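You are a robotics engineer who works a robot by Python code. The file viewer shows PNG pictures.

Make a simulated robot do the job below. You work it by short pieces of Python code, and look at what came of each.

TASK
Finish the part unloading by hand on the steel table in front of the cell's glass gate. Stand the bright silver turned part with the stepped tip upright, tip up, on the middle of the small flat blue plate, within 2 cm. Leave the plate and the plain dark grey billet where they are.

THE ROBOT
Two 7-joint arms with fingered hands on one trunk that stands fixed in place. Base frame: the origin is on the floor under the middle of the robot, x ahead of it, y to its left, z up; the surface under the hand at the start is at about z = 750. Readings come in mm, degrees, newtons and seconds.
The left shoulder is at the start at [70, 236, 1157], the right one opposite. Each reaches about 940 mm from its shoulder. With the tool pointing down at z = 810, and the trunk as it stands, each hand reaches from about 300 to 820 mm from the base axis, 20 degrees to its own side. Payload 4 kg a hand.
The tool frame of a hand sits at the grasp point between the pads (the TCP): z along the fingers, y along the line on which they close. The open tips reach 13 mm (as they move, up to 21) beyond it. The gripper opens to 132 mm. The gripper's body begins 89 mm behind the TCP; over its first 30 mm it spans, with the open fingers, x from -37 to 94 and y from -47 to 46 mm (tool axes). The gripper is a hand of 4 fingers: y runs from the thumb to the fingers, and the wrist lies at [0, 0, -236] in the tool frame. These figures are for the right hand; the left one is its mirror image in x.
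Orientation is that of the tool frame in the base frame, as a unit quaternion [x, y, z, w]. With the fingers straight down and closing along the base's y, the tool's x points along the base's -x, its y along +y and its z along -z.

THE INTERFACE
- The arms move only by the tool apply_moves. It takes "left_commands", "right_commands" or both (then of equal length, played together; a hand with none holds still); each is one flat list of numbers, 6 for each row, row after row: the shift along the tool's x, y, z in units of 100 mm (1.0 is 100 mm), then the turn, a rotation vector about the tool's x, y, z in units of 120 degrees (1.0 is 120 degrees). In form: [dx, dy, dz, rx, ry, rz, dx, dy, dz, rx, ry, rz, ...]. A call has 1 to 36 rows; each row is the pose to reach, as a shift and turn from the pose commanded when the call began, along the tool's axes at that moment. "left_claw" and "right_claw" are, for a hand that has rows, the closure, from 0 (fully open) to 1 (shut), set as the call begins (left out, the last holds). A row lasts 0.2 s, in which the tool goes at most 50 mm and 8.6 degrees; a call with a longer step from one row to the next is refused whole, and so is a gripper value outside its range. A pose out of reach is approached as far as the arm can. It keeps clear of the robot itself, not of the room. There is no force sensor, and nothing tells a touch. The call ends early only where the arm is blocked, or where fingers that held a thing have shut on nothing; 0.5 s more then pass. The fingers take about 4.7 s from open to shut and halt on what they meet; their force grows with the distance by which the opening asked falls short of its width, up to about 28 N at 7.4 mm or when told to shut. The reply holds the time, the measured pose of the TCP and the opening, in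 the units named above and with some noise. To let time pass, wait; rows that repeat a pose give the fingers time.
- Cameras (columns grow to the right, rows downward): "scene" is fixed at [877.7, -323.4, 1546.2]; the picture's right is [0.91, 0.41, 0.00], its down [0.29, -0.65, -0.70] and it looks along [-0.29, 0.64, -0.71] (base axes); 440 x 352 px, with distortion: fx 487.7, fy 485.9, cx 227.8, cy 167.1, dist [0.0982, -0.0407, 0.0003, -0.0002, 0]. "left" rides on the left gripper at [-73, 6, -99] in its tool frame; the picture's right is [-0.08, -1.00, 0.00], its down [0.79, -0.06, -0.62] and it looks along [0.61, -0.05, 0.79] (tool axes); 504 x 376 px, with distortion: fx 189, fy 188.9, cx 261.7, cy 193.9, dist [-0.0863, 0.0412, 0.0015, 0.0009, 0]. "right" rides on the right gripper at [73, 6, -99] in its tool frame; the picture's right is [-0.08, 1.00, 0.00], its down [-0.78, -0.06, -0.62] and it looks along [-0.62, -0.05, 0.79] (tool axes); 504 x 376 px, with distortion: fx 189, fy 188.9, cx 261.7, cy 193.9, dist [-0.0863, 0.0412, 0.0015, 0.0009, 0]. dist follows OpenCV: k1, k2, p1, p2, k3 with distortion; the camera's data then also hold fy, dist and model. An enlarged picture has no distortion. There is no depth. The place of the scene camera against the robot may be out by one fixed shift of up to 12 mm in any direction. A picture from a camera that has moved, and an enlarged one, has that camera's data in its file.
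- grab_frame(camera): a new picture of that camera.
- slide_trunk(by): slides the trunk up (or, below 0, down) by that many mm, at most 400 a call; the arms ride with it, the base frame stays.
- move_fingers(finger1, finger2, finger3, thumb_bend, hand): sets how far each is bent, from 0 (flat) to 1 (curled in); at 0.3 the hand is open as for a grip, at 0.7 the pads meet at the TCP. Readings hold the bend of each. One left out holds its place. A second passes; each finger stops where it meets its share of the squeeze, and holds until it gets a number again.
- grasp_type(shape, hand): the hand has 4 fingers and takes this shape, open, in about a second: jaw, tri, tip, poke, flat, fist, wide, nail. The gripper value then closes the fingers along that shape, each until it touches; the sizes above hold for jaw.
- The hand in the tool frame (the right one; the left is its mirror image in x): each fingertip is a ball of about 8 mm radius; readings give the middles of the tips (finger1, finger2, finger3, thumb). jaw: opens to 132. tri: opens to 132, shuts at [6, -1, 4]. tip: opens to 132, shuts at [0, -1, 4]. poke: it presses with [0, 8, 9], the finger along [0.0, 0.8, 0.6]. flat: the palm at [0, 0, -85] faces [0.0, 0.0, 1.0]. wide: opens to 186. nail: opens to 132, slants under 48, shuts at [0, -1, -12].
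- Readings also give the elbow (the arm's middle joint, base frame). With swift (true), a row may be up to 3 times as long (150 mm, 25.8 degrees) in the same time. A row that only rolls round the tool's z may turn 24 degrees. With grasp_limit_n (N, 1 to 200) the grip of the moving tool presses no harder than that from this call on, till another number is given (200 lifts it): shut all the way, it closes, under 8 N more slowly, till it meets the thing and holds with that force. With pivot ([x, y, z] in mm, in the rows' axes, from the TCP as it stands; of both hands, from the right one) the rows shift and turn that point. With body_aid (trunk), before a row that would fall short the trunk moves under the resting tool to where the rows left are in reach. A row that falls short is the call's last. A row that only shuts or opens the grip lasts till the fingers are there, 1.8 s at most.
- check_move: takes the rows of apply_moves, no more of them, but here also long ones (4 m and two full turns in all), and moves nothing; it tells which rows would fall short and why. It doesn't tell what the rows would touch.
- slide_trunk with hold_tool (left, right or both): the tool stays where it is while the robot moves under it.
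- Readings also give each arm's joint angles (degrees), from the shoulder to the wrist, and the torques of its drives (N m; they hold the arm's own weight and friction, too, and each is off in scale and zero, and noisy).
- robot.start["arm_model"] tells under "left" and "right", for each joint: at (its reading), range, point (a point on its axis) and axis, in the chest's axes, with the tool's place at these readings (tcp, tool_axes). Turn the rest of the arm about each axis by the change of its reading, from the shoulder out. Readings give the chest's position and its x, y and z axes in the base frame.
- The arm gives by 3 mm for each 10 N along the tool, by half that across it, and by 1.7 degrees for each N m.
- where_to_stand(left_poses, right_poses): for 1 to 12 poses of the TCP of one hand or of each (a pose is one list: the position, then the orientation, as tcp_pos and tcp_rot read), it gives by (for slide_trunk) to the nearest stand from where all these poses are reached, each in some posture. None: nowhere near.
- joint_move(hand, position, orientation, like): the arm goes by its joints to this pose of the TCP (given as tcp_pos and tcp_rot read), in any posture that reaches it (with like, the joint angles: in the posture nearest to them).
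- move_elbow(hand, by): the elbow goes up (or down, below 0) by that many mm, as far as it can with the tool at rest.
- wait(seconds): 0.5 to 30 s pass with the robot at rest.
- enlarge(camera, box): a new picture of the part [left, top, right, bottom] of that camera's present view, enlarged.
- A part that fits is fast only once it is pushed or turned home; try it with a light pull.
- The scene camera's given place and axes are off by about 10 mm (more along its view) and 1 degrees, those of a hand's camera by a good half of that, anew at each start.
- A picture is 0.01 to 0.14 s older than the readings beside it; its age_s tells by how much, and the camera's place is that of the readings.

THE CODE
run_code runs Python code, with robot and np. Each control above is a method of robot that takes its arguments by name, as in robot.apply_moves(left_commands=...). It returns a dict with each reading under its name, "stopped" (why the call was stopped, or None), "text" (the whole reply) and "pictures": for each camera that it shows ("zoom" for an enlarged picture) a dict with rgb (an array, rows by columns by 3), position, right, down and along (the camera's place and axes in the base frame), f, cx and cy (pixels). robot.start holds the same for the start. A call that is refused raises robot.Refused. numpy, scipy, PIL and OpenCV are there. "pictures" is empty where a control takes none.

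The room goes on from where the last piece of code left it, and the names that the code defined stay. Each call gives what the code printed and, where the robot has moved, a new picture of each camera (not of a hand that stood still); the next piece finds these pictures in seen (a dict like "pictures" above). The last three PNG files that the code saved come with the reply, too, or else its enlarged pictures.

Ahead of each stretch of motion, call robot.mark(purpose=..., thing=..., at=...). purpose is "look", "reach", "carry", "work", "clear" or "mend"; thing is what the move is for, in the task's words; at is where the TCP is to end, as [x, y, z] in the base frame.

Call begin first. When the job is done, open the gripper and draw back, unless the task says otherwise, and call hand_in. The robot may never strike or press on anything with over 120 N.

Request:
begin()

```text
The code runs in /workdir/runs/start0.
clock: 0.0
left_tcp_pos: [572.7, 397.1, 1077.6]
left_tcp_rot: [0.0, 1.0, 0.0, -0.001]
left_opening: 131.5
left_shape: jaw
left_bend: [0.3, 0.3, 0.3, 0.3]
left_fingertips: [[-23.4, 74.2, 5.2], [-0.4, 74.3, 4.7], [22.9, 73.8, 4.6], [0.7, -76.4, 4.3]]
left_joint angles: [-37.4, 146.2, 33.4, 76.4, -81.6, 44.7, -155.7]
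left_joint torques: [22.36, 9.58, 4.5, -5.53, -0.14, 0.36, -0.11]
left_elbow: [271.2, 415.1, 1379.3]
right_tcp_pos: [548.5, -111.5, 1076.9]
right_tcp_rot: [-0.002, 1.0, -0.001, -0.001]
right_opening: 131.8
right_shape: jaw
right_bend: [0.3, 0.3, 0.3, 0.3]
right_fingertips: [[23.1, 73.5, 5.3], [-1.0, 74.5, 5.0], [-23.4, 74.2, 5.3], [-0.2, -75.1, 3.8]]
right_joint angles: [132.7, 17.5, -114.9, 86.3, -83.7, 40.7, 62.0]
right_joint torques: [20.44, -2.15, 5.03, -4.88, -0.41, -0.06, -0.17]
right_elbow: [327.2, -312.3, 1376.9]
trunk travel left (down, up): [-637.0, 303.0]
chest position: [4.3, 1.3, 1157.8]
chest axes: [[1.0, -0.0002, -0.0038], [0.0002, 1.0, -0.0009], [0.0038, 0.0009, 1.0]]
at 0 s; pictures: scene, right, left
```

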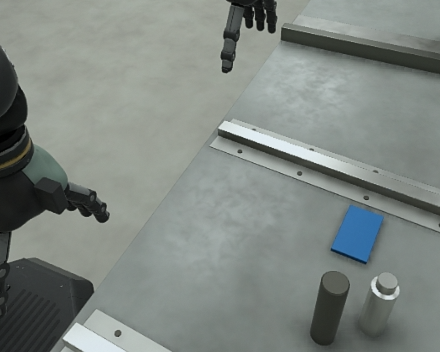

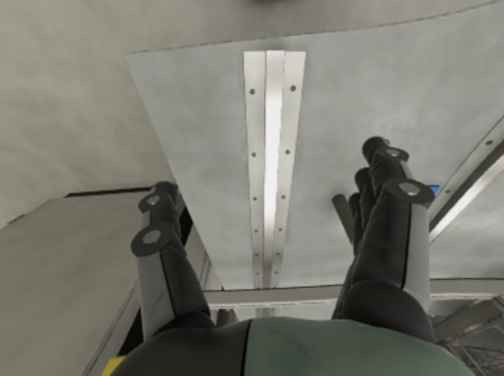

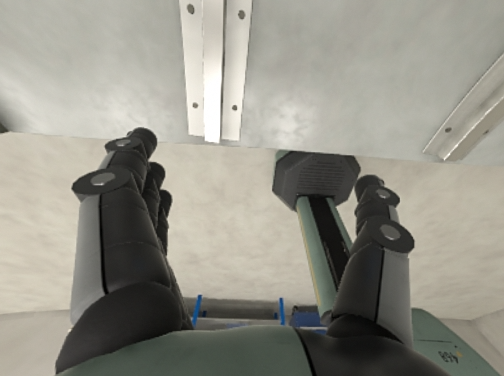

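```python
import json
print(robot.start.keys())
print(robot.start["arm_model"])
for k,p in robot.start["pictures"].items():
    print(k,{a:(b if a!='rgb' else b.shape) for a,b in p.items()})
z1=robot.enlarge(camera="scene",box=[290,190,440,352])
print({a:(b if a!='rgb' else b.shape) for a,b in z1['pictures']['zoom'].items()})
z0=robot.enlarge(camera="scene",box=[0,0,440,352])
z2=robot.enlarge(camera="right",box=[252,100,504,376])
```

```text
dict_keys(['stopped', 'text', 'clock', 'left_tcp_pos', 'left_tcp_rot', 'left_opening', 'left_shape', 'left_bend', 'left_fingertips', 'left_joint angles', 'left_joint torques', 'left_elbow', 'right_tcp_pos', 'right_tcp_rot', 'right_opening', 'right_shape', 'right_bend', 'right_fingertips', 'right_joint angles', 'right_joint torques', 'right_elbow', 'trunk travel left (down, up)', 'chest position', 'chest axes', 'pictures', 'arm_model'])
{'left': {'at': [-37.41, 146.2, 33.41, 76.37, -81.65, 44.65, -155.73], 'range': [[-66.0, 170.0], [-23.0, 147.0], [-147.0, 147.0], [2.0, 144.0], [-84.0, 84.0], [-115.0, 115.0], [-172.0, 172.0]], 'point': [[65.6, 161.2, 0.7], [65.6, 234.5, 0.7], [118.0, 292.4, 69.8], [266.8, 413.1, 222.7], [540.5, 345.6, 217.5], [563.5, 395.9, 161.9], [563.8, 396.0, 106.9]], 'axis': [[0.0, -1.0, -0.0009], [0.7966, 0.0006, -0.6045], [-0.5023, -0.5556, -0.6625], [0.158, 0.6943, -0.7021], [-0.2879, -0.6478, -0.7054], [-0.9116, 0.4111, -0.0055], [-0.0065, -0.001, 1.0]], 'slides': [False, False, False, False, False, False, False], 'tcp': [565.0, 396.2, -74.5], 'tool_axes': [[-1.0, 0.0001, -0.0065], [0.0001, 1.0, 0.001], [0.0065, 0.001, -1.0]]}, 'right': {'at': [132.7, 17.49, -114.91, 86.26, -83.7, 40.66, 62.0], 'range': [[-66.0, 170.0], [-23.0, 147.0], [-147.0, 147.0], [2.0, 144.0], [-84.0, 84.0], [-115.0, 115.0], [-172.0, 172.0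]], 'point': [[65.6, -163.3, 0.4], [65.6, -236.6, 0.3], [138.4, -267.9, 68.0], [323.5, -314.0, 222.0], [493.1, -88.8, 220.3], [538.7, -112.8, 161.1], [539.0, -112.8, 106.1]], 'axis': [[0.0, -1.0, -0.0009], [0.6809, 0.0007, -0.7324], [0.6985, -0.3011, 0.6492], [-0.5249, 0.401, 0.7508], [0.6653, -0.3569, 0.6558], [0.4701, 0.8826, 0.0034], [0.0065, 0.0004, -1.0]], 'slides': [False, False, False, False, False, False, False], 'tcp': [540.2, -112.7, -75.3], 'tool_axes': [[-1.0, 0.0007, -0.0065], [0.0007, 1.0, 0.0004], [0.0065, 0.0004, -1.0]]}}
scene {'position': array([ 877.7, -323.4, 1546.2]), 'right': array([0.9104, 0.4137, 0.    ]), 'down': array([ 0.2938, -0.6466, -0.7039]), 'along': array([-0.2912,  0.6409, -0.7102]), 'f': 487.7, 'cx': 227.8, 'cy': 167.1, 'fy': 485.9, 'dist': array([ 0.0982, -0.0407,  0.0003, -0.0002,  0.    ]), 'model': 'radial', 'age_s': 0.064, 'rgb': (352, 440, 3)}
right {'position': array([ 475.1, -105.1, 1175.6]), 'right': array([ 7.69e-02,  9.97e-01, -4.00e-04]), 'down': array([ 0.7855, -0.0604,  0.6159]), 'along': array([ 0.6141, -0.0477, -0.7878]), 'f': 189.0, 'cx': 261.7, 'cy': 193.9, 'fy': 188.9, 'dist': array([-0.0863,  0.0412,  0.0015,  0.0009,  0.    ]), 'model': 'radial', 'age_s': 0.049, 'rgb': (376, 504, 3)}
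left {'position': array([ 646.1,  403.1, 1175.1]), 'right': array([ 7.580e-02, -9.971e-01,  7.000e-04]), 'down': array([-0.7845, -0.0592,  0.6174]), 'along': array([-0.6155, -0.0474, -0.7867]), 'f': 189.0, 'cx': 261.7, 'cy': 193.9, 'fy': 188.9, 'dist': array([-0.0863,  0.0412,  0.0015,  0.0009,  0.    ]), 'model': 'radial', 'age_s': 0.026, 'rgb': (376, 504, 3)}
{'position': array([ 877.7, -323.4, 1546.2]), 'right': array([0.9104, 0.4137, 0.    ]), 'down': array([ 0.2938, -0.6466, -0.7039]), 'along': array([-0.2912,  0.6409, -0.7102]), 'f': 1066.7, 'cx': -66.7, 'cy': -49.4, 'age_s': 0.064, 'rgb': (351, 440, 3)}
at 0 s; pictures: 002_zoom.png, 003_zoom.png, 004_zoom.png
```

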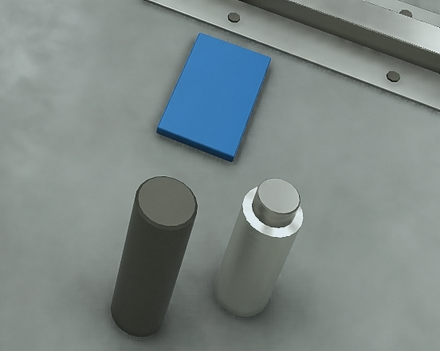

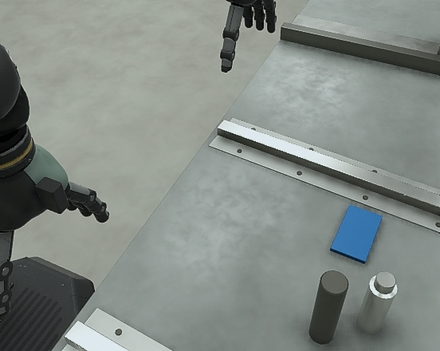

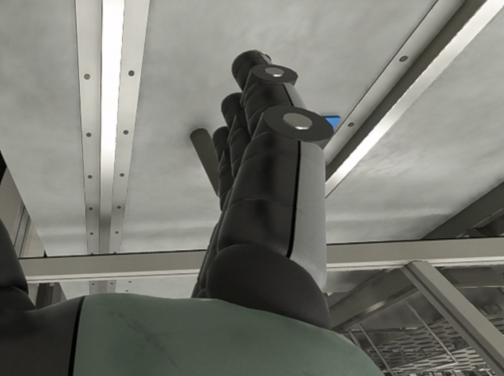

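```python
import cv2
from PIL import Image
from scipy.spatial.transform import Rotation as R
def ray(p,u,v):
    if 'dist' in p and p.get('dist') is not None:
        K=np.array([[p['f'],0,p['cx']],[0,p.get('fy',p['f']),p['cy']],[0,0,1]])
        x,y=cv2.undistortPoints(np.array([[[u,v]]],float),K,np.array(p['dist']))[0,0]
    else:
        x,y=(u-p['cx'])/p['f'],(v-p['cy'])/p['f']
    d=p['right']*x+p['down']*y+p['along']
    return np.array(p['position']),d/np.linalg.norm(d)
def onz(p,u,v,z):
    o,d=ray(p,u,v); return o+d*(z-o[2])/d[2]
def proj(p,P):
    q=np.array(P,float)-p['position']
    c=np.array([q@p['right'],q@p['down'],q@p['along']])
    if 'dist' in p and p.get('dist') is not None:
        K=np.array([[p['f'],0,p['cx']],[0,p.get('fy',p['f']),p['cy']],[0,0,1]])
        return cv2.projectPoints(c.reshape(1,3),np.zeros(3),np.zeros(3),K,np.array(p['dist']))[0][0,0]
    return np.array([p['cx']+p['f']*c[0]/c[2],p['cy']+p['f']*c[1]/c[2]])
def save(p,name,s=2):
    im=Image.fromarray(p['rgb']); im.resize((im.width*s,im.height*s),Image.LANCZOS).save(name)
Z=z1['pictures']['zoom']
for n,(u,v) in dict(p1=(199,33),p2=(271,57),p3=(233,157),p4=(157,129),billet=(137,313),part=(243,297)).items():
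    print(n,onz(Z,u,v,750),onz(Z,u,v,760))
za=robot.enlarge(camera="scene",box=[300,262,412,352])['pictures']['zoom']
zb=robot.enlarge(camera="scene",box=[315,200,400,268])['pictures']['zoom']
zc=robot.enlarge(camera="right",box=[320,160,460,265])['pictures']['zoom']
save(za,'za.png');save(zb,'zb.png');save(zc,'zc.png')
```

```text
p1 [834.2368274  399.30473404 750.        ] [834.78271    390.22780947 760.        ]
p2 [904.55611813 398.28498811 750.        ] [904.21881446 389.22087121 760.        ]
p3 [897.86319137 271.13455766 750.        ] [897.60994857 263.66740672 760.        ]
p4 [828.51809004 272.37937867 750.        ] [829.13579803 264.89659321 760.        ]
billet [862.99611901  96.13222838 750.        ] [863.18079473  90.86304691 760.        ]
part [935.82090257 143.94246003 750.        ] [935.09092389 138.07279838 760.        ]
at 0 s; pictures: za.png, zb.png, zc.png
```

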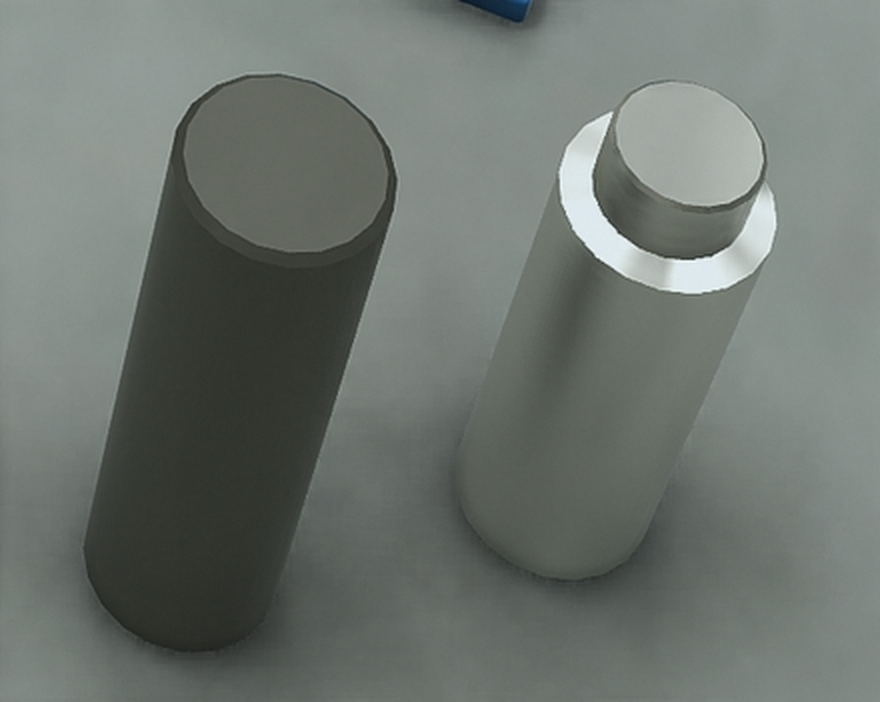

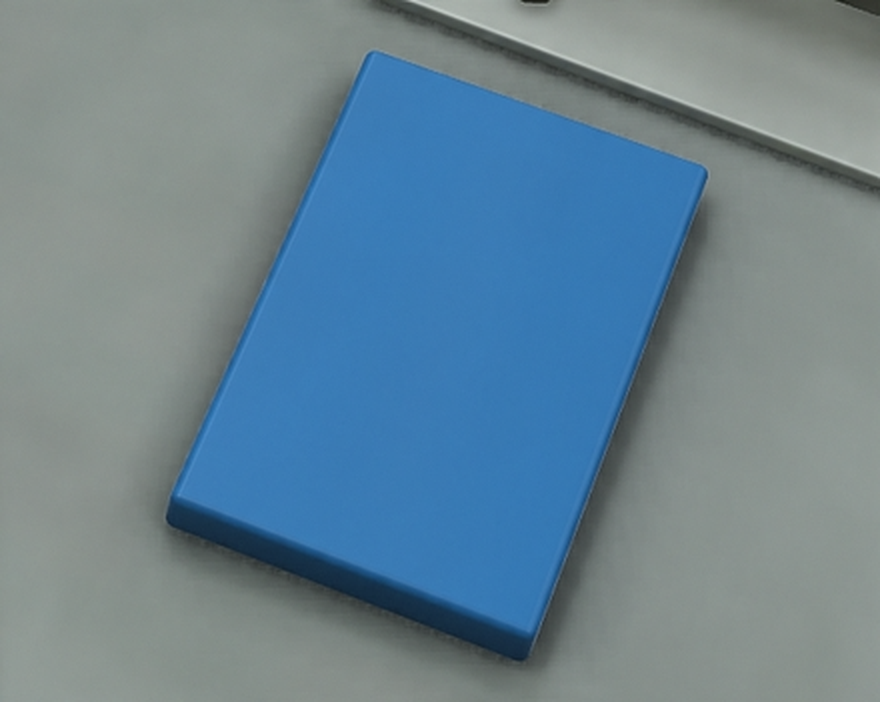

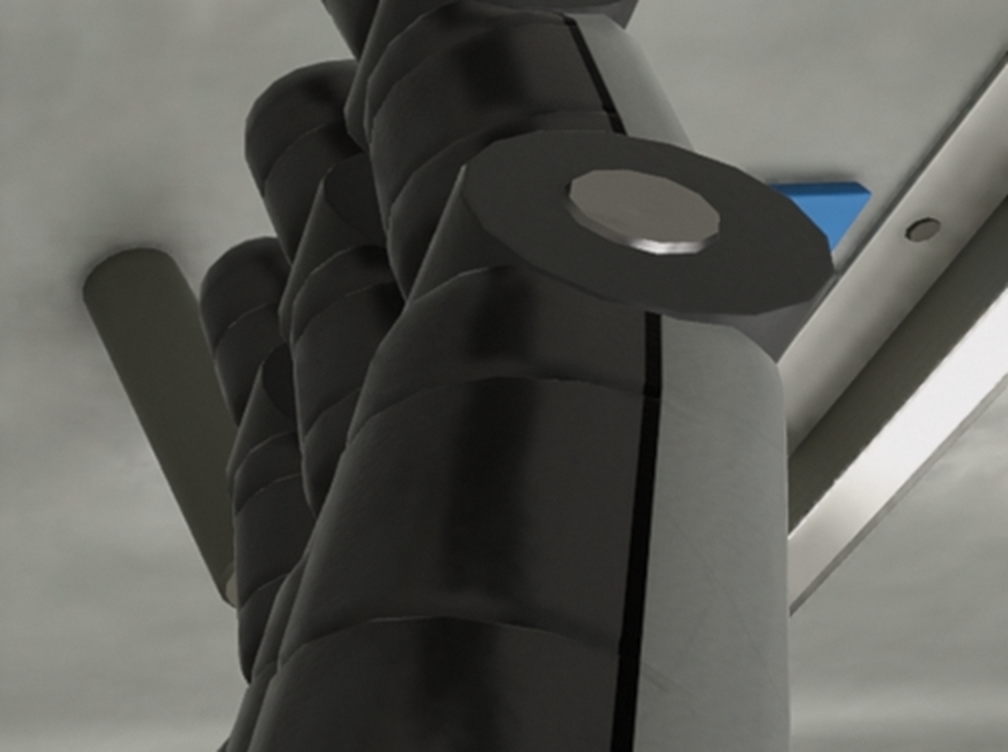

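```python
from scipy.optimize import least_squares
def tri(obs):
    A=np.zeros((3,3));b=np.zeros(3)
    for p,u,v in obs:
        o,d=ray(p,u,v);M=np.eye(3)-np.outer(d,d);A+=M;b+=M@o
    P=np.linalg.solve(A,b)
    return P,[round(float(np.linalg.norm(np.cross(P-ray(p,u,v)[0],ray(p,u,v)[1]))),1) for p,u,v in obs]
def h(u,v,s=2): return ((u+.5)/s-.5,(v+.5)/s-.5)
print('plate corner',tri([(zb,*h(371,51)),(zc,*h(872,193))]))
def circ(p,pts,z,s=2):
    Q=np.array([onz(p,*h(u,v,s),z)[:2] for u,v in pts])
    f=least_squares(lambda c:np.linalg.norm(Q-c[:2],axis=1)-c[2],[*Q.mean(0),20])
    return f.x.round(1),np.abs(f.fun).max().round(1)
print('billet base',circ(za,[(84,560),(92,598),(125,632),(165,650),(205,652),(245,637),(268,612)],750))
print('part base',circ(za,[(459,490),(468,527),(500,560),(545,578),(585,579),(620,565),(644,540)],750))
for z in (870,880,890,900,910,920):
    print(z,'billet top',circ(za,[(184,150),(200,100),(265,75),(340,95),(388,170),(370,225),(300,252),(225,222)],z),
     'part top',circ(za,[(615,135),(630,95),(675,81),(730,97),(763,155),(745,195),(700,207),(645,187)],z),
     'shoulder',circ(za,[(559,180),(572,230),(625,277),(690,294),(745,281),(776,225),(580,130)],z))
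for z in (750,760):
    print([onz(zb,*h(u,v),z).round(1) for u,v in [(371,50),(709,168),(533,636),(172,494),(166,524),(526,662)]])
S=robot.start['pictures']
zr=robot.enlarge(camera="right",box=[180,20,380,170])['pictures']['zoom']
zl=robot.enlarge(camera="left",box=[120,0,320,150])['pictures']['zoom']
zs=robot.enlarge(camera="scene",box=[200,95,340,207])['pictures']['zoom']
save(zr,'zr.png');save(zl,'zl.png');save(zs,'zs.png')
```

```text
plate corner (array([834.38199363, 412.6824746 , 731.21053225]), [3.2, 3.2])
billet base (array([862.4,  97.3,  21.1]), np.float64(0.6))
part base (array([932.8, 147. ,  20.9]), np.float64(0.6))
870 billet top (array([859.6, 124.9,  20.4]), np.float64(0.5)) part top (array([932.6, 162.6,  14.8]), np.float64(0.5)) shoulder (array([931.3, 147.8,  21.2]), np.float64(0.3))
880 billet top (array([859.9, 118.3,  20.1]), np.float64(0.5)) part top (array([931.8, 155.4,  14.5]), np.float64(0.5)) shoulder (array([930.5, 140.8,  20.9]), np.float64(0.3))
890 billet top (array([860.1, 111.7,  19.8]), np.float64(0.5)) part top (array([931. , 148.3,  14.3]), np.float64(0.5)) shoulder (array([929.7, 133.9,  20.6]), np.float64(0.3))
900 billet top (array([860.4, 105. ,  19.5]), np.float64(0.5)) part top (array([930.2, 141.1,  14.1]), np.float64(0.5)) shoulder (array([928.9, 126.9,  20.3]), np.float64(0.3))
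910 billet top (array([860.7,  98.4,  19.2]), np.float64(0.5)) part top (array([929.4, 133.9,  13.9]), np.float64(0.4)) shoulder (array([928.1, 119.9,  20. ]), np.float64(0.3))
920 billet top (array([860.9,  91.8,  18.9]), np.float64(0.5)) part top (array([928.6, 126.7,  13.7]), np.float64(0.4)) shoulder (array([927.3, 113. ,  19.7]), np.float64(0.3))
[array([834.6, 400.1, 750. ]), array([904.8, 397.7, 750. ]), array([898.4, 271.9, 750. ]), array([828.1, 275.2, 750. ]), array([829., 268., 750.]), array([898.6, 265.7, 750. ])]
[array([835.1, 391. , 760. ]), array([904.4, 388.6, 760. ]), array([898.2, 264.4, 760. ]), array([828.7, 267.6, 760. ]), array([829.6, 260.5, 760. ]), array([898.3, 258.3, 760. ])]
at 0 s; pictures: zr.png, zl.png, zs.png
```

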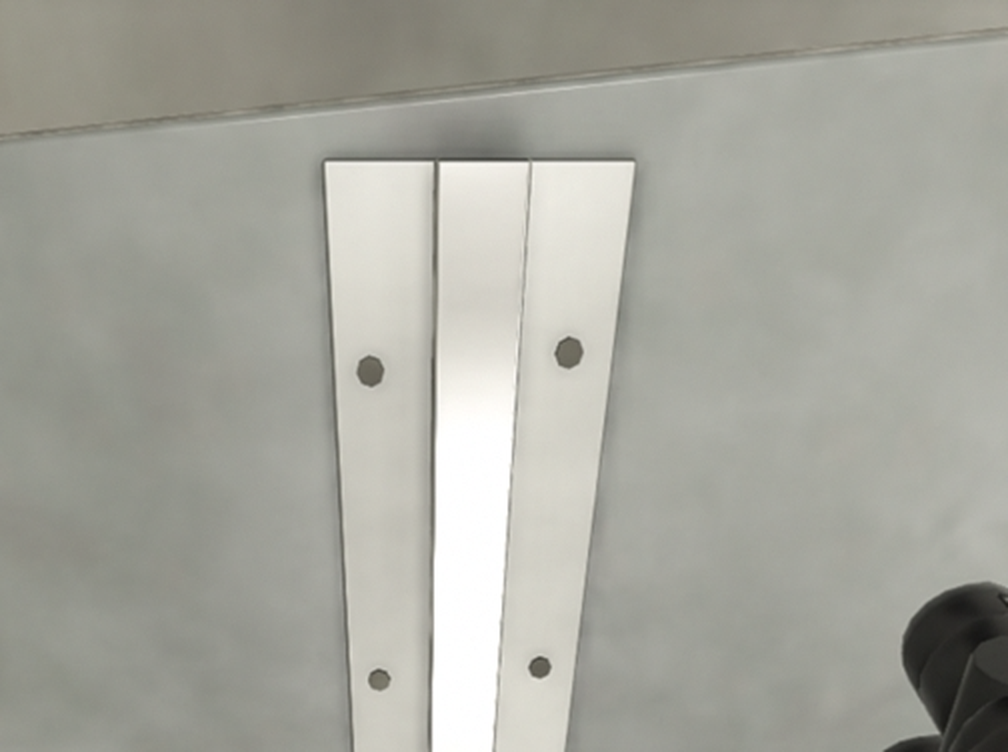

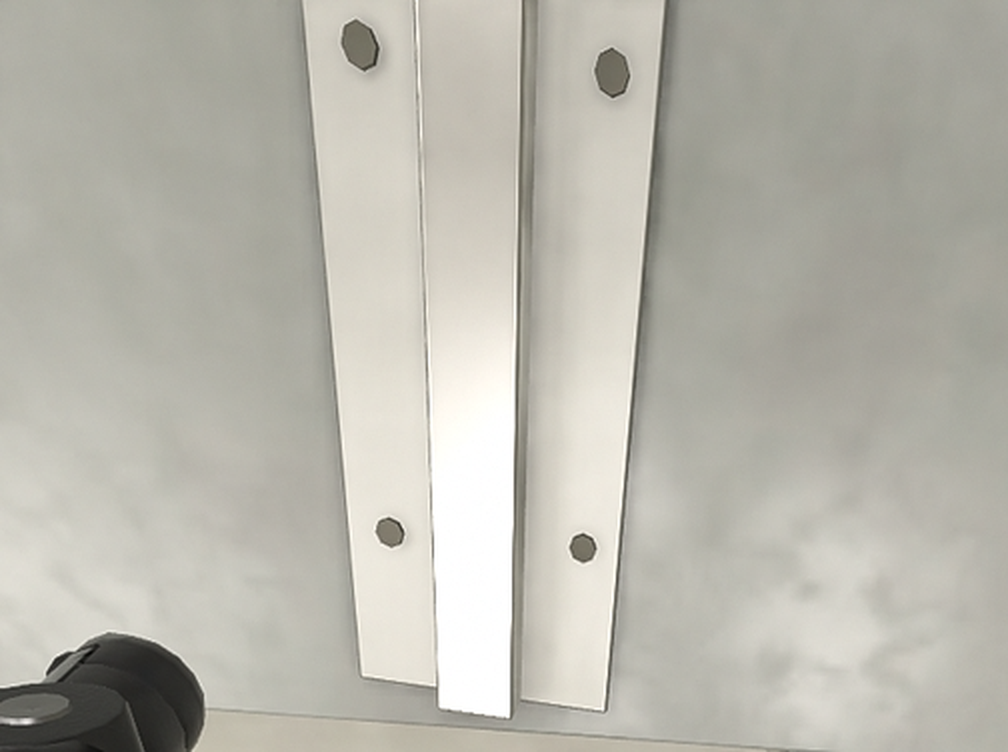

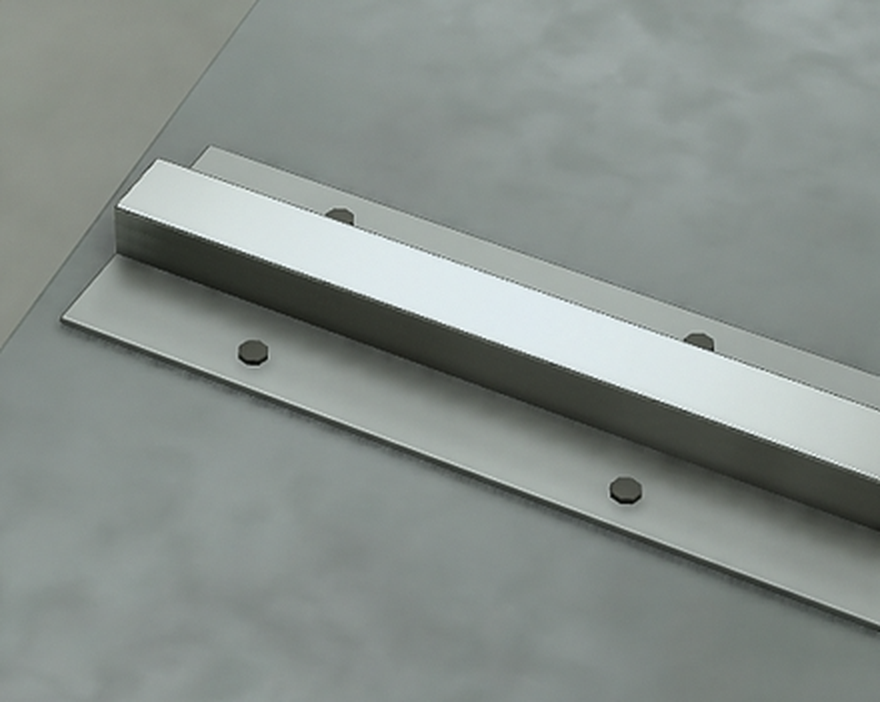

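```python
pairsL=[((582,547),(253,351)),((612,72),(626,488)),((606,710),(62,319)),((361,676),(209,146)),((511,718),(117,206)),((438,709),(157,159)),((389,532),(340,217)),((359,45),(699,342))]
for a,b in pairsL:
    P,e=tri([(zl,*h(*a)),(zs,*h(*b))]);print(P.round(1),e, onz(zl,*h(*a),754).round(1), onz(zs,*h(*b),754).round(1))
print('right rail')
for a in [(325,160),(635,160),(370,371),(568,352),(378,679),(539,667),(439,160),(530,160)]:
    print(onz(zr,*h(*a),754).round(1))
zs2=robot.enlarge(camera="scene",box=[50,260,165,352])['pictures']['zoom']
zs3=robot.enlarge(camera="scene",box=[300,140,440,252])['pictures']['zoom']
zr2=robot.enlarge(camera="right",box=[150,200,504,376])['pictures']['zoom']
save(zs2,'zs2.png');save(zs3,'zs3.png');save(zr2,'zr2.png')
```

```text
[549.6 453.4 752.6] [6.0, 6.0] [543.9 452.3 754. ] [556.5 451.9 754. ]
[700.9 443.  749.2] [6.7, 6.7] [694.1 440.2 754. ] [707.9 441.5 754. ]
[475.1 442.1 751.5] [5.8, 5.8] [469.9 441.6 754. ] [482.9 438.  754. ]
[484.1 559.4 752.1] [6.4, 6.4] [478.  558.8 754. ] [492.  555.7 754. ]
[479.2 483.6 777.8] [6.1, 6.1] [462.2 488.4 754. ] [473.8 506.5 754. ]
[480.5 517.3 776.2] [6.2, 6.2] [464.2 523.8 754. ] [476.2 539.5 754. ]
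[550.2 537.  753.9] [6.6, 6.6] [543.6 536.  754. ] [557.1 537.  754. ]
[701.2 528.8 747.9] [7.0, 7.0] [694.1 524.  754. ] [708.5 526.5 754. ]
right rail
[ 470.1 -138.7  754. ]
[479.  -24.3 754. ]
[ 540.2 -129.6  754. ]
[539.5 -47.3 754. ]
[ 680.  -140.7  754. ]
[679.6 -58.2 754. ]
[473.4 -96.6 754. ]
[476.  -63.1 754. ]
at 0 s; pictures: zs2.png, zs3.png, zr2.png
```

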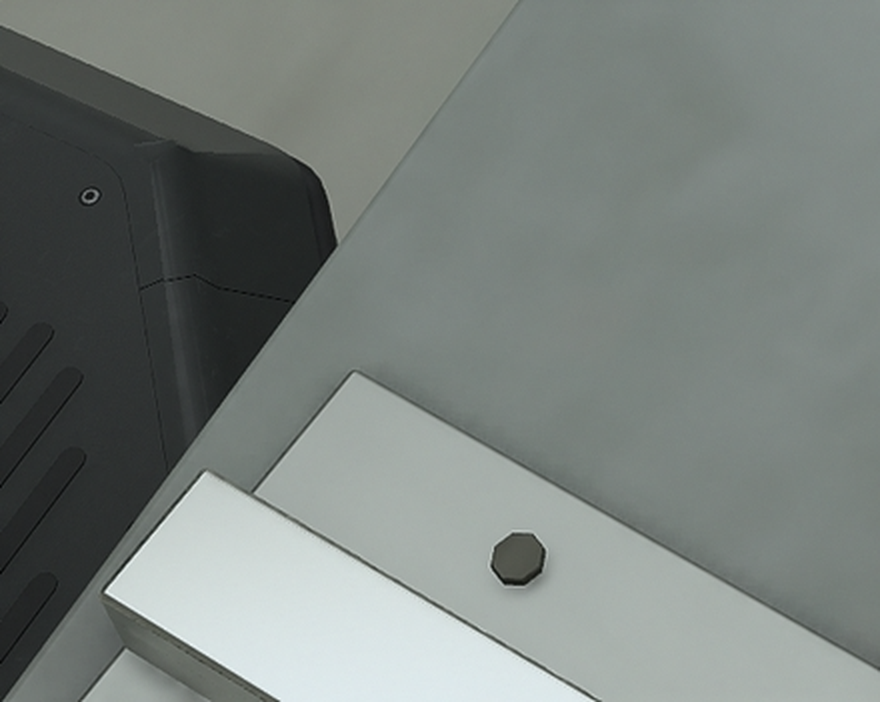

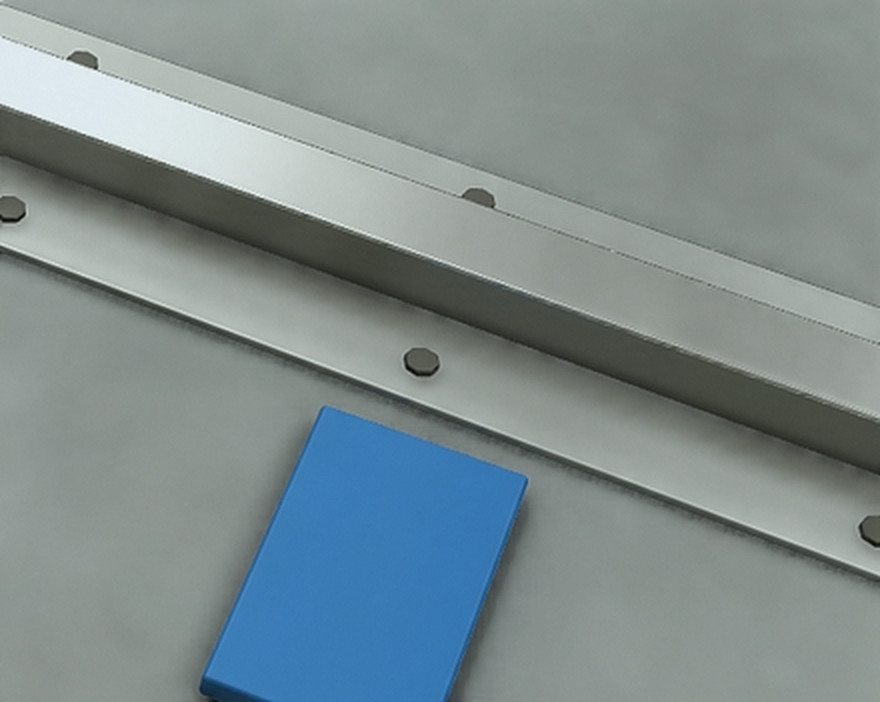

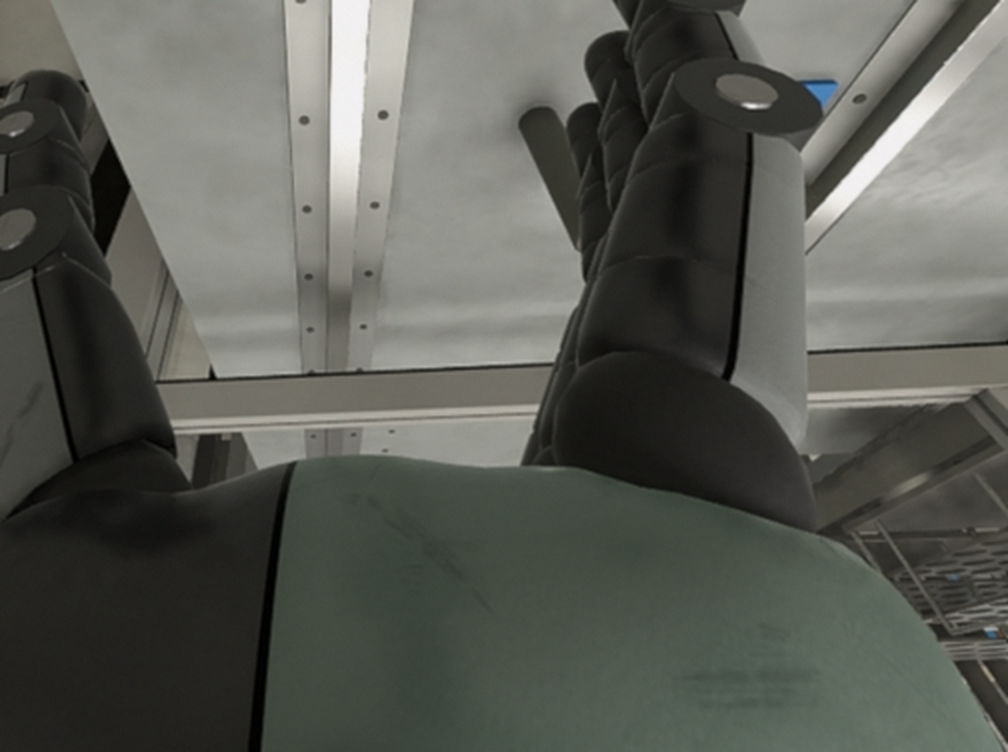

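```python
for a,b in [((635,160),(355,371)),((568,352),(518,557)),((530,160),(205,471)),((439,160),(104,594))]:
    P,e=tri([(zr,*h(*a)),(zs2,*h(*b))]);print(P.round(1),e,onz(zs2,*h(*b),754).round(1))
print('bolt',tri([(zc,*h(922,230)),(zs3,*h(422,360))]),onz(zc,*h(922,230),755),onz(zs3,*h(422,360),755))
st=robot.start
P0=np.array(st['left_tcp_pos']);R0=R.from_quat(st['left_tcp_rot'])
pl=S['left']
def tool_plane(p,u,v,x,P,Rr):
    o,d=ray(p,u,v);o=Rr.inv().apply(o-P);d=Rr.inv().apply(d)
    return (o+d*(x-o[0])/d[0]).round(1)
for n,uv,x in [('th j1',(389,232),-11),('th j2',(381,194),-10),('th tip',(368,185),0),('f j1',(98,181),-34),('f j2',(122,144),-33),('f tip',(142,141),-23)]:
    print(n,tool_plane(pl,*uv,x,P0,R0))
def ori(yaw,pitch):
    # tool z heading yaw, pitched down by pitch
    return R.from_euler('z',yaw,degrees=True)*R.from_euler('y',90+pitch,degrees=True)
def rows(Pc,Rc,poses):
    out=[]
    for P,Q in poses:
        out+=list(Rc.inv().apply(np.array(P)-Pc)/100)+list((Rc.inv()*Q).as_rotvec(degrees=True)/120)
    return [float(x) for x in out]
def ease(n):
    t=np.arange(1,n+1)/n
    return 0.5-0.5*np.cos(np.pi*t)
def seg(Pa,Ra,Pb,Rb,ts):
    rv=(Ra.inv()*Rb).as_rotvec()
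    return [(np.array(Pa)+(np.array(Pb)-Pa)*t,Ra*R.from_rotvec(rv*t)) for t in ts]
part=np.array([925,148,835.]);plate=np.array([860,328,845.])
for yaw,pitch in [(-40,10),(-30,10),(-40,20),(-50,10)]:
    G=ori(yaw,pitch);zt=G.apply([0,0,1])
    pre=part-zt*120
    poses=seg(P0,R0,pre,G,np.linspace(0,1,13)[1:])+seg(pre,G,part,G,[.33,.66,1])+[(part+[0,0,40],G)]+seg(part+[0,0,40],G,plate+[0,0,30],ori(-15,pitch),[.25,.5,.75,1])+[(plate,ori(-15,pitch))]
    r=robot.check_move(left_commands=rows(P0,R0,poses))
    print(yaw,pitch,r['text'])
```

```text
[479.8 -19.4 738.5] [2.0, 2.0] [488.  -23.3 754. ]
[542.1 -43.9 742.2] [1.9, 1.9] [547.5 -46.1 754. ]
[476.5 -62.9 764.7] [1.3, 1.3] [471.5 -58.1 754. ]
[474.1 -95.7 765. ] [1.3, 1.3] [469.  -91.3 754. ]
bolt (array([860.62386577, 451.11315474, 726.88049044]), [3.8, 3.8]) [835.1961912  410.81739339 755.        ] [860.34874682 429.45680871 755.        ]
th j1 [-11.  -58.7 -41. ]
th j2 [-10.  -71.7  -9.5]
th tip [ -0.  -79.1  14.8]
f j1 [-34.   60.  -45.4]
f j2 [-33.   71.3 -12.9]
f tip [-23.   78.2  14.1]
-40 10 left hand would fall short: row 10, 11, 12, 13, 14, 15, 16, 17, 18, 19, 20, 21 (row 10: joint 1, 2 at its end (1 is at the shoulder); short by 17.0 mm and 4.0 degrees; another posture of the arm reaches the last pose; with body_aid the robot looks for a place from which the rows are in reach)
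left fingertips at the last pose, as now bent (base frame): [[887.0, 397.0, 868.0], [884.0, 398.0, 846.0], [880.0, 399.0, 823.0], [844.0, 254.0, 846.0]]
-30 10 left hand would fall short: row 10, 11, 12, 13, 14, 15, 16, 17, 18, 19, 20, 21 (row 10: joint 1, 2 at its end (1 is at the shoulder); short by 5.0 mm and 1.0 degrees; another posture of the arm reaches the last pose; with body_aid the robot looks for a place from which the rows are in reach)
left fingertips at the last pose, as now bent (base frame): [[887.0, 397.0, 868.0], [884.0, 398.0, 846.0], [880.0, 399.0, 823.0], [844.0, 254.0, 846.0]]
-40 20 left hand would fall short: row 11, 12, 13, 14, 15, 16, 17, 18, 19, 20, 21 (row 11: joint 1, 2 at its end (1 is at the shoulder); short by 30.0 mm and 6.0 degrees; another posture of the arm reaches the last pose; with body_aid the robot looks for a place from which the rows are in reach)
left fingertips at the last pose, as now bent (base frame): [[891.0, 396.0, 866.0], [883.0, 398.0, 845.0], [876.0, 400.0, 823.0], [844.0, 254.0, 845.0]]
-50 10 left hand would fall short: row 9, 10, 11, 12, 13, 14, 15, 16, 17, 18, 19, 20, 21 (row 9: joint 1, 2 at its end (1 is at the shoulder); short by 3.0 mm and 1.0 degrees; another posture of the arm reaches the last pose; with body_aid the robot looks for a place from which the rows are in reach)
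left fingertips at the last pose, as now bent (base frame): [[887.0, 397.0, 868.0], [884.0, 398.0, 846.0], [880.0, 399.0, 823.0], [844.0, 254.0, 846.0]]
at 0 s; pictures: scene
```

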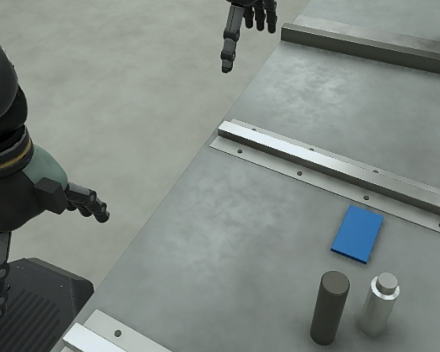

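```python
M=st['arm_model']['left']
q0=np.array(M['at']);rng=np.array(M['range']);pts=np.array(M['point']);axs=np.array(M['axis']);axs/=np.linalg.norm(axs,axis=1)[:,None]
Cp=np.array(st['chest position']);Ca=np.array(st['chest axes']).T
TA=R.from_matrix(np.array(M['tool_axes']).T).as_matrix()
def fk(q,dz=0):
    Rm=np.eye(3);t=np.zeros(3);J=[]
    for i in range(7):
        J.append(Rm@pts[i]+t)
        Ri=R.from_rotvec(axs[i]*np.radians(q[i]-q0[i])).as_matrix()
        t=t+Rm@(pts[i]-Ri@pts[i]);Rm=Rm@Ri
    c=Cp+[0,0,dz]
    return c+Ca@(Rm@np.array(M['tcp'])+t),R.from_matrix(Ca@Rm@TA),[c+Ca@j for j in J]
print(fk(q0)[0],fk(q0)[1].as_quat(),np.round(fk(q0)[2]))
def ik(P,Q,qi,dz=0,w=0.02):
    def f(q):
        p,r,_=fk(q,dz)
        return np.r_[p-P,(r*Q.inv()).as_rotvec(degrees=True)*5,w*(q-qi)]
    s=least_squares(f,np.clip(qi,rng[:,0]+.01,rng[:,1]-.01),bounds=(rng[:,0],rng[:,1]))
    return s.x,np.linalg.norm(s.fun[:6])
G=ori(-35,12);zt=G.apply([0,0,1]);pre=part-zt*120
rs=np.random.RandomState(0)
sol=[]
for i in range(25):
    q,e=ik(part,G,rs.uniform(rng[:,0],rng[:,1]),w=0.003)
    if e<1: sol.append(q)
for q in sorted(sol,key=lambda q:q[0]): print(q.round(0),fk(q)[2][3].round(0))
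print(robot.where_to_stand(left_poses=[list(part)+list(G.as_quat()),list(plate)+list(ori(-15,12).as_quat())])['text'])
for dz in (-60,-100,-150,-200):
    print('dz',dz)
    q=q0.copy()
    poses=seg(P0+[0,0,dz],R0,pre,G,np.linspace(0,1,13)[1:])+seg(pre,G,part,G,[.33,.66,1])+[(part+[0,0,40],G)]+seg(part+[0,0,40],G,plate+[0,0,30],ori(-15,12),[.25,.5,.75,1])+[(plate,ori(-15,12))]
    for i,(P,Q) in enumerate(poses):
        q,e=ik(P,Q,q,dz)
        if i in (3,7,11,14,17,20): print(i,q.round(0),round(e,1),fk(q,dz)[2][3].round(0))
```

```text
[ 569.09614  397.31995 1080.79642] [1.49485490e-04 9.99999076e-01 4.95759560e-05 1.35003473e-03] [[  70.  162. 1158.]
 [  70.  236. 1158.]
 [ 123.  294. 1227.]
 [ 272.  415. 1379.]
 [ 546.  347. 1373.]
 [ 568.  397. 1317.]
 [ 569.  397. 1262.]]
by: -200.0
dz -60
3 [ -44.  131.   44.   92.  -54.   20. -145.] 0.0 [ 256.  483. 1260.]
7 [ -61.  126.   47.   94.  -19.    3. -156.] 0.0 [ 276.  503. 1187.]
11 [ -66.  147.   17.   83.   35.   -8. -150.] 54.7 [ 353.  417. 1191.]
14 [ -66.  147.   29.   82.   19.   -6. -151.] 145.1 [ 355.  412. 1195.]
17 [ -66.  147.   23.   79.   23.  -12. -145.] 73.3 [ 354.  415. 1193.]
20 [ -66.  147.   12.   80.   28.  -21. -139.] 54.9 [ 352.  419. 1190.]
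dz -100
3 [ -43.  132.   45.   91.  -55.   22. -145.] 0.0 [ 254.  480. 1225.]
7 [ -58.  126.   48.   94.  -21.    4. -155.] 0.0 [ 271.  503. 1157.]
11 [ -66.  147.   18.   80.   35.   -6. -149.] 30.8 [ 353.  417. 1151.]
14 [ -66.  147.   31.   80.   18.   -5. -151.] 123.4 [ 355.  411. 1156.]
17 [ -66.  147.   25.   76.   22.  -10. -145.] 51.0 [ 354.  414. 1154.]
20 [ -66.  147.   13.   77.   29.  -19. -139.] 29.7 [ 352.  419. 1150.]
dz -150
3 [ -41.  132.   45.   90.  -57.   23. -146.] 0.0 [ 252.  477. 1182.]
7 [ -55.  126.   49.   94.  -25.    6. -154.] 0.0 [ 266.  502. 1120.]
11 [ -66.  147.   20.   76.   36.   -2. -147.] 3.2 [ 354.  416. 1102.]
14 [ -66.  147.   35.   77.   17.   -2. -150.] 98.7 [ 356.  410. 1107.]
17 [ -66.  147.   29.   72.   21.   -6. -145.] 25.7 [ 355.  412. 1105.]
20 [ -66.  147.   15.   73.   29.  -17. -138.] 0.3 [ 353.  418. 1101.]
dz -200
3 [ -40.  133.   45.   89.  -58.   25. -146.] 0.0 [ 251.  473. 1139.]
7 [ -52.  127.   50.   93.  -28.    9. -153.] 0.0 [ 261.  500. 1083.]
11 [ -66.  138.   38.   79.   21.    4. -156.] 0.0 [ 328.  453. 1046.]
14 [ -66.  147.   39.   74.   14.    0. -151.] 77.1 [ 356.  408. 1059.]
17 [ -66.  147.   34.   68.   18.   -2. -145.] 4.0 [ 355.  410. 1057.]
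20 [ -63.  139.   29.   77.   18.  -11. -148.] 0.0 [ 325.  454. 1055.]
at 0 s; pictures: scene
```

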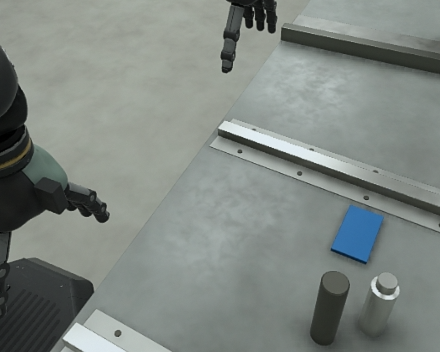

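```python
def margin(q): return np.minimum(q-rng[:,0],rng[:,1]-q).min()
for dz in (-150,-200,-250):
    print('dz',dz)
    sol=[]
    for i in range(20):
        q,e=ik(part,G,rs.uniform(rng[:,0],rng[:,1]),dz,w=0.003)
        if e<1: sol.append(q)
    for q in sorted(sol,key=lambda q:q[0]): print(q.round(0),fk(q,dz)[2][3].round(0),fk(q,dz)[2][4].round(0),round(margin(q)))
dz=-200
print('pre')
sol=[]
for i in range(40):
    q,e=ik(pre+[0,0,30],G,rs.uniform(rng[:,0],rng[:,1]),dz,w=0.003)
    if e<1: sol.append(q)
def dev(qa,qb,dz):
    Ps=np.array([fk(qa+(qb-qa)*t,dz)[0] for t in np.linspace(0,1,21)])
    a,b=Ps[0],Ps[-1];u=(b-a)/np.linalg.norm(b-a)
    s=np.clip((Ps-a)@u,0,np.linalg.norm(b-a))
    return np.linalg.norm(Ps-a-s[:,None]*u,axis=1).max().round(0),Ps[:,2].min().round(0)
for q in sorted(sol,key=lambda q:q[0]): print(q.round(0),fk(q,dz)[2][3].round(0),round(margin(q)),dev(q0,q,dz))
```

```text
dz -150
[ 66.  14. -23.  34. -40.  -1. 115.] [391. 311. 895.] [673. 325. 899.] 32
[ 67. -11.  58.  38. -30. -51.  41.] [394. 196. 886.] [663. 276. 855.] 12
[ 68. -12.  62.  40. -27. -53.  36.] [395. 188. 890.] [663. 270. 858.] 11
[ 76.  25. -75.  43. -13.  15. 161.] [389. 356. 934.] [665. 306. 907.] 11
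[ 76.  25. -78.  43. -11.  16. 163.] [389. 357. 937.] [665. 306. 906.] 9
[ 78.  26. -85.  44.  -7.  16. 169.] [390. 359. 945.] [664. 305. 904.] 3
[ 79.  26. -89.  44.  -5.  16. 172.] [391. 360. 949.] [663. 305. 903.] 0
[  85.   25. -107.   43.    7.   16. -172.] [395. 357. 971.] [662. 306. 897.] 0
[  85.   25. -107.   43.    7.   16. -172.] [395. 357. 971.] [662. 306. 897.] 0
[  87.   24. -115.   43.   12.   15. -166.] [397. 353. 978.] [662. 307. 895.] 6
[  93.   17. -147.   38.   31.    8. -137.] [ 407.  324. 1002.] [667. 318. 893.] 0
[  93.   17. -147.   38.   31.    8. -137.] [ 407.  324. 1002.] [667. 318. 893.] 0
dz -200
[ 65.   2.  20.  36. -45. -32.  85.] [398. 261. 841.] [673. 320. 858.] 25
[ 66.   3.  19.  36. -46. -30.  86.] [398. 264. 842.] [673. 321. 860.] 26
[ 69.  18. -29.  39. -40.  -2. 125.] [393. 326. 864.] [673. 326. 899.] 37
[ 71. -15.  63.  45. -23. -58.  35.] [399. 171. 861.] [665. 264. 855.] 8
[ 79.  27. -72.  46. -19.  13. 160.] [390. 365. 904.] [666. 310. 906.] 12
[ 83.  28. -86.  47. -10.  15. 172.] [390. 370. 923.] [664. 307. 903.] 0
[ 87. -19.  92.  46.  20. -59. -21.] [408. 151. 938.] [672. 249. 916.] 4
[  90.   27. -106.   48.    2.   15. -172.] [393. 368. 949.] [663. 307. 897.] 0
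[  90.   27. -106.   48.    2.   15. -172.] [393. 368. 949.] [663. 307. 897.] 0
[  90.   27. -106.   48.    2.   15. -172.] [393. 368. 949.] [663. 307. 897.] 0
[ 91. -17. 102.  43.  30. -55. -36.] [412. 166. 960.] [676. 259. 931.] 6
[ 100.   19. -147.   44.   28.    9. -137.] [403. 333. 991.] [667. 318. 893.] 0
dz -250
[ 70.  10.  -1.  37. -48. -21. 106.] [402. 294. 820.] [677. 331. 873.] 33
[ 77.  23. -50.  44. -34.   5. 145.] [395. 351. 855.] [670. 320. 904.] 27
[ 86. -21.  81.  49.  14. -63.  -6.] [405. 142. 888.] [668. 243. 898.] 2
[ 87. -21.  82.  48.  16. -63.  -8.] [406. 142. 892.] [669. 243. 901.] 2
[ 87.  28. -84.  48. -16.  14. 172.] [390. 373. 896.] [664. 308. 903.] 0
[ 90. -20.  89.  47.  25. -60. -21.] [408. 149. 911.] [672. 248. 916.] 3
[  94.   28. -104.   49.   -3.   15. -172.] [390. 373. 924.] [663. 307. 897.] 0
[  95.   28. -107.   49.   -1.   15. -169.] [390. 372. 929.] [663. 307. 896.] 3
[ 100.   26. -124.   49.   10.   15. -156.] [392. 363. 950.] [663. 309. 892.] 16
[ 106.   20. -147.   46.   25.   10. -136.] [397. 337. 973.] [666. 317. 891.] 0
pre
[ -58.  144.   25.   79.   28.    3. -147.] [ 330.  430. 1087.] 3 (np.float64(87.0), np.float64(824.0))
[ -56.  147.   19.   78.   32.    1. -143.] [ 334.  416. 1097.] 0 (np.float64(92.0), np.float64(826.0))
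[ -56.  147.   19.   78.   32.    1. -143.] [ 334.  416. 1097.] 0 (np.float64(92.0), np.float64(826.0))
[ 54.  24.  -4.  72. -58. -20. 132.] [344. 377. 795.] 26 (np.float64(264.0), np.float64(759.0))
[ 54.  25.  -6.  73. -58. -19. 133.] [343. 381. 797.] 26 (np.float64(263.0), np.float64(759.0))
[ 55.   6.  25.  69. -70. -42. 113.] [369. 286. 786.] 14 (np.float64(286.0), np.float64(764.0))
[ 55.  31. -16.  74. -52. -13. 140.] [335. 408. 811.] 32 (np.float64(260.0), np.float64(759.0))
[ 56.  33. -20.  75. -50. -11. 142.] [332. 418. 818.] 30 (np.float64(260.0), np.float64(760.0))
[ 56.  34. -21.  75. -49. -10. 143.] [332. 420. 819.] 29 (np.float64(260.0), np.float64(760.0))
[ 61.  40. -34.  76. -42.  -4. 151.] [324. 447. 845.] 21 (np.float64(262.0), np.float64(761.0))
[ 73. -23.  75.  75. -47. -83.  52.] [390. 128. 870.] 0 (np.float64(421.0), np.float64(804.0))
[ 73. -23.  75.  75. -47. -83.  52.] [390. 128. 870.] 0 (np.float64(421.0), np.float64(804.0))
[ 73. -23.  75.  75. -47. -83.  52.] [390. 128. 870.] 0 (np.float64(421.0), np.float64(804.0))
[ 75.  49. -64.  79. -25.   4. 166.] [313. 481. 906.] 6 (np.float64(280.0), np.float64(756.0))
[ 77.  50. -67.  79. -23.   4. 168.] [312. 483. 913.] 4 (np.float64(282.0), np.float64(755.0))
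[ 81.  51. -76.  79. -19.   5. 172.] [311. 486. 929.] 0 (np.float64(289.0), np.float64(751.0))
[ 81.  51. -76.  79. -19.   5. 172.] [311. 486. 929.] 0 (np.float64(289.0), np.float64(751.0))
[ 91. -23.  82.  71.  64. -78. -55.] [402. 129. 966.] 0 (np.float64(716.0), np.float64(704.0))
[ 91. -23.  82.  71.  64. -78. -55.] [402. 129. 966.] 0 (np.float64(716.0), np.float64(704.0))
[ 91. -23.  82.  71.  64. -78. -55.] [402. 129. 966.] 0 (np.float64(716.0), np.float64(704.0))
[ 91. -23.  82.  71.  64. -78. -55.] [402. 129. 966.] 0 (np.float64(716.0), np.float64(704.0))
[ 91. -23.  82.  71.  64. -78. -55.] [402. 129. 966.] 0 (np.float64(716.0), np.float64(704.0))
[ 91. -23.  82.  71.  64. -78. -55.] [402. 129. 966.] 0 (np.float64(716.0), np.float64(704.0))
[ 91. -23.  82.  71.  64. -78. -55.] [402. 129. 966.] 0 (np.float64(716.0), np.float64(704.0))
[ 92. -23.  83.  70.  65. -77. -57.] [402. 131. 971.] 0 (np.float64(725.0), np.float64(700.0))
[ 102.   50. -111.   80.   -1.    7. -172.] [311. 484. 997.] 0 (np.float64(318.0), np.float64(718.0))
[ 102.   50. -111.   80.   -1.    7. -172.] [311. 484. 997.] 0 (np.float64(318.0), np.float64(718.0))
[ 102.   50. -111.   80.   -1.    7. -172.] [311. 484. 997.] 0 (np.float64(318.0), np.float64(718.0))
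[ 102.   50. -111.   80.   -1.    7. -172.] [311. 484. 997.] 0 (np.float64(318.0), np.float64(718.0))
[ 109.   48. -124.   80.    7.    7. -165.] [ 314.  475. 1025.] 7 (np.float64(330.0), np.float64(698.0))
[ 117.   43. -141.   79.   17.    6. -156.] [ 321.  456. 1059.] 6 (np.float64(344.0), np.float64(666.0))
[ 119.   -3.  142.   70.   67.  -33. -103.] [ 387.  239. 1105.] 5 (np.float64(980.0), np.float64(534.0))
[ 119.   -2.  144.   70.   66.  -32. -103.] [ 386.  243. 1106.] 3 (np.float64(984.0), np.float64(530.0))
[ 120.   -0.  147.   71.   65.  -29. -106.] [ 383.  252. 1111.] 0 (np.float64(995.0), np.float64(518.0))
at 0 s; pictures: none, as the robot has not moved
```

```python
from scipy.optimize import minimize
dz=-200
Ppre=pre+[0,0,30]
def pathinfo(qa,qb,dz,n=9):
    F=[fk(qa+(qb-qa)*t,dz) for t in np.linspace(0,1,n)]
    Ps=np.array([f[0] for f in F])
    L=np.linalg.norm(np.diff(Ps,axis=0),axis=1).sum()
    A=sum(np.degrees((F[i][1].inv()*F[i+1][1]).magnitude()) for i in range(n-1))
    return Ps,L,A,F
def cost(qb):
    Ps,L,A,F=pathinfo(q0,qb,dz)
    rest=np.linalg.norm(Ps[-1]-Ppre);ra=np.degrees((F[-1][1].inv()*G).magnitude())
    sink=max(0,min(Ps[0,2],Ps[-1,2])-Ps[:,2].min()-30)
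    return L+rest+2.5*(A+ra)+5*sink+3*max(0,860-Ps[-1,2])
for j2max in (75,65,55):
    bnds=[(85,135),(20,j2max),(-138,-100),(20,135),(-76,76),(-105,105),(-164,-100)]
    s=minimize(cost,[105,j2max-2,-120,100,0,0,-155],bounds=bnds,method='L-BFGS-B',options=dict(maxiter=60,eps=1e-3))
    qb=s.x;Ps,L,A,F=pathinfo(q0,qb,dz)
    print(j2max,qb.round(0),round(s.fun),round(L),round(A),dev(q0,qb,dz))
    for f in F: print('   ',f[0].round(0),f[1].apply([0,0,1]).round(2),f[1].apply([0,1,0]).round(2),f[2][3].round(0))
print('direct',np.linalg.norm(P0+[0,0,dz]-Ppre),np.degrees((R0.inv()*G).magnitude()))
```

```text
75 [ 105.   75. -100.  107.   -4.    6. -164.] 1276 795 105 (np.float64(264.0), np.float64(851.0))
    [569. 397. 881.] [ 0.  0. -1.] [0. 1. 0.] [ 272.  415. 1179.]
    [549. 520. 929.] [ 0.23  0.04 -0.97] [-0.1   0.99  0.02] [ 186.  465. 1194.]
    [517. 609. 934.] [ 0.41  0.03 -0.91] [-0.17  0.99 -0.04] [ 108.  508. 1173.]
    [504. 651. 905.] [ 0.58 -0.02 -0.82] [-0.17  0.98 -0.14] [  54.  543. 1123.]
    [528. 642. 867.] [ 0.72 -0.11 -0.69] [-0.09  0.96 -0.25] [  32.  567. 1061.]
    [583. 584. 851.] [ 0.82 -0.23 -0.53] [ 0.05  0.94 -0.33] [  46.  581. 1003.]
    [645. 488. 872.] [ 0.87 -0.37 -0.34] [ 0.24  0.9  -0.36] [ 85. 584. 966.]
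    [687. 373. 929.] [ 0.85 -0.5  -0.16] [ 0.43  0.85 -0.31] [138. 578. 959.]
    [ 696.  258. 1001.] [ 0.79 -0.61 -0.01] [ 0.6   0.78 -0.19] [187. 563. 985.]
65 [ 113.   65. -108.   99.    3.    2. -157.] 1436 907 113 (np.float64(283.0), np.float64(848.0))
    [569. 397. 881.] [ 0.  0. -1.] [0. 1. 0.] [ 272.  415. 1179.]
    [551. 534. 932.] [ 0.26  0.04 -0.97] [-0.14  0.99  0.  ] [ 180.  471. 1191.]
    [519. 631. 934.] [ 0.46  0.03 -0.89] [-0.22  0.97 -0.08] [ 101.  518. 1161.]
    [514. 674. 897.] [ 0.64 -0.02 -0.77] [-0.23  0.95 -0.22] [  52.  553. 1102.]
    [554. 658. 858.] [ 0.78 -0.11 -0.62] [-0.15  0.93 -0.35] [  44.  575. 1033.]
    [626. 587. 851.] [ 0.87 -0.23 -0.44] [ 0.01  0.9  -0.43] [ 74. 584. 977.]
    [699. 477. 892.] [ 0.9  -0.35 -0.24] [ 0.22  0.87 -0.45] [129. 580. 953.]
    [742. 351. 970.] [ 0.88 -0.47 -0.06] [ 0.42  0.83 -0.37] [189. 564. 967.]
    [ 742.  232. 1061.] [ 0.81 -0.58  0.09] [ 0.58  0.78 -0.22] [ 234.  538. 1018.]
55 [ 109.   55. -100.   68.  -23.   67. -161.] 1453 813 133 (np.float64(257.0), np.float64(851.0))
    [569. 397. 881.] [ 0.  0. -1.] [0. 1. 0.] [ 272.  415. 1179.]
    [540. 519. 939.] [ 0.23 -0.11 -0.97] [-0.18  0.97 -0.15] [ 181.  476. 1186.]
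    [499. 604. 943.] [ 0.44 -0.24 -0.87] [-0.24  0.9  -0.37] [ 104.  526. 1149.]
    [483. 639. 908.] [ 0.59 -0.39 -0.71] [-0.18  0.79 -0.58] [  62.  561. 1083.]
    [511. 619. 866.] [ 0.67 -0.55 -0.51] [-0.01  0.67 -0.74] [  64.  580. 1012.]
    [570. 551. 851.] [ 0.64 -0.7  -0.31] [ 0.21  0.55 -0.81] [105. 583. 958.]
    [632. 450. 877.] [ 0.52 -0.83 -0.17] [ 0.45  0.44 -0.77] [171. 569. 940.]
    [672. 336. 937.] [ 0.35 -0.93 -0.13] [ 0.67  0.35 -0.65] [238. 542. 965.]
    [ 680.  232. 1010.] [ 0.19 -0.96 -0.21] [ 0.85  0.27 -0.45] [ 284.  503. 1027.]
direct 314.3363635515432 84.43886829987517
at 0 s; pictures: none, as the robot has not moved
```

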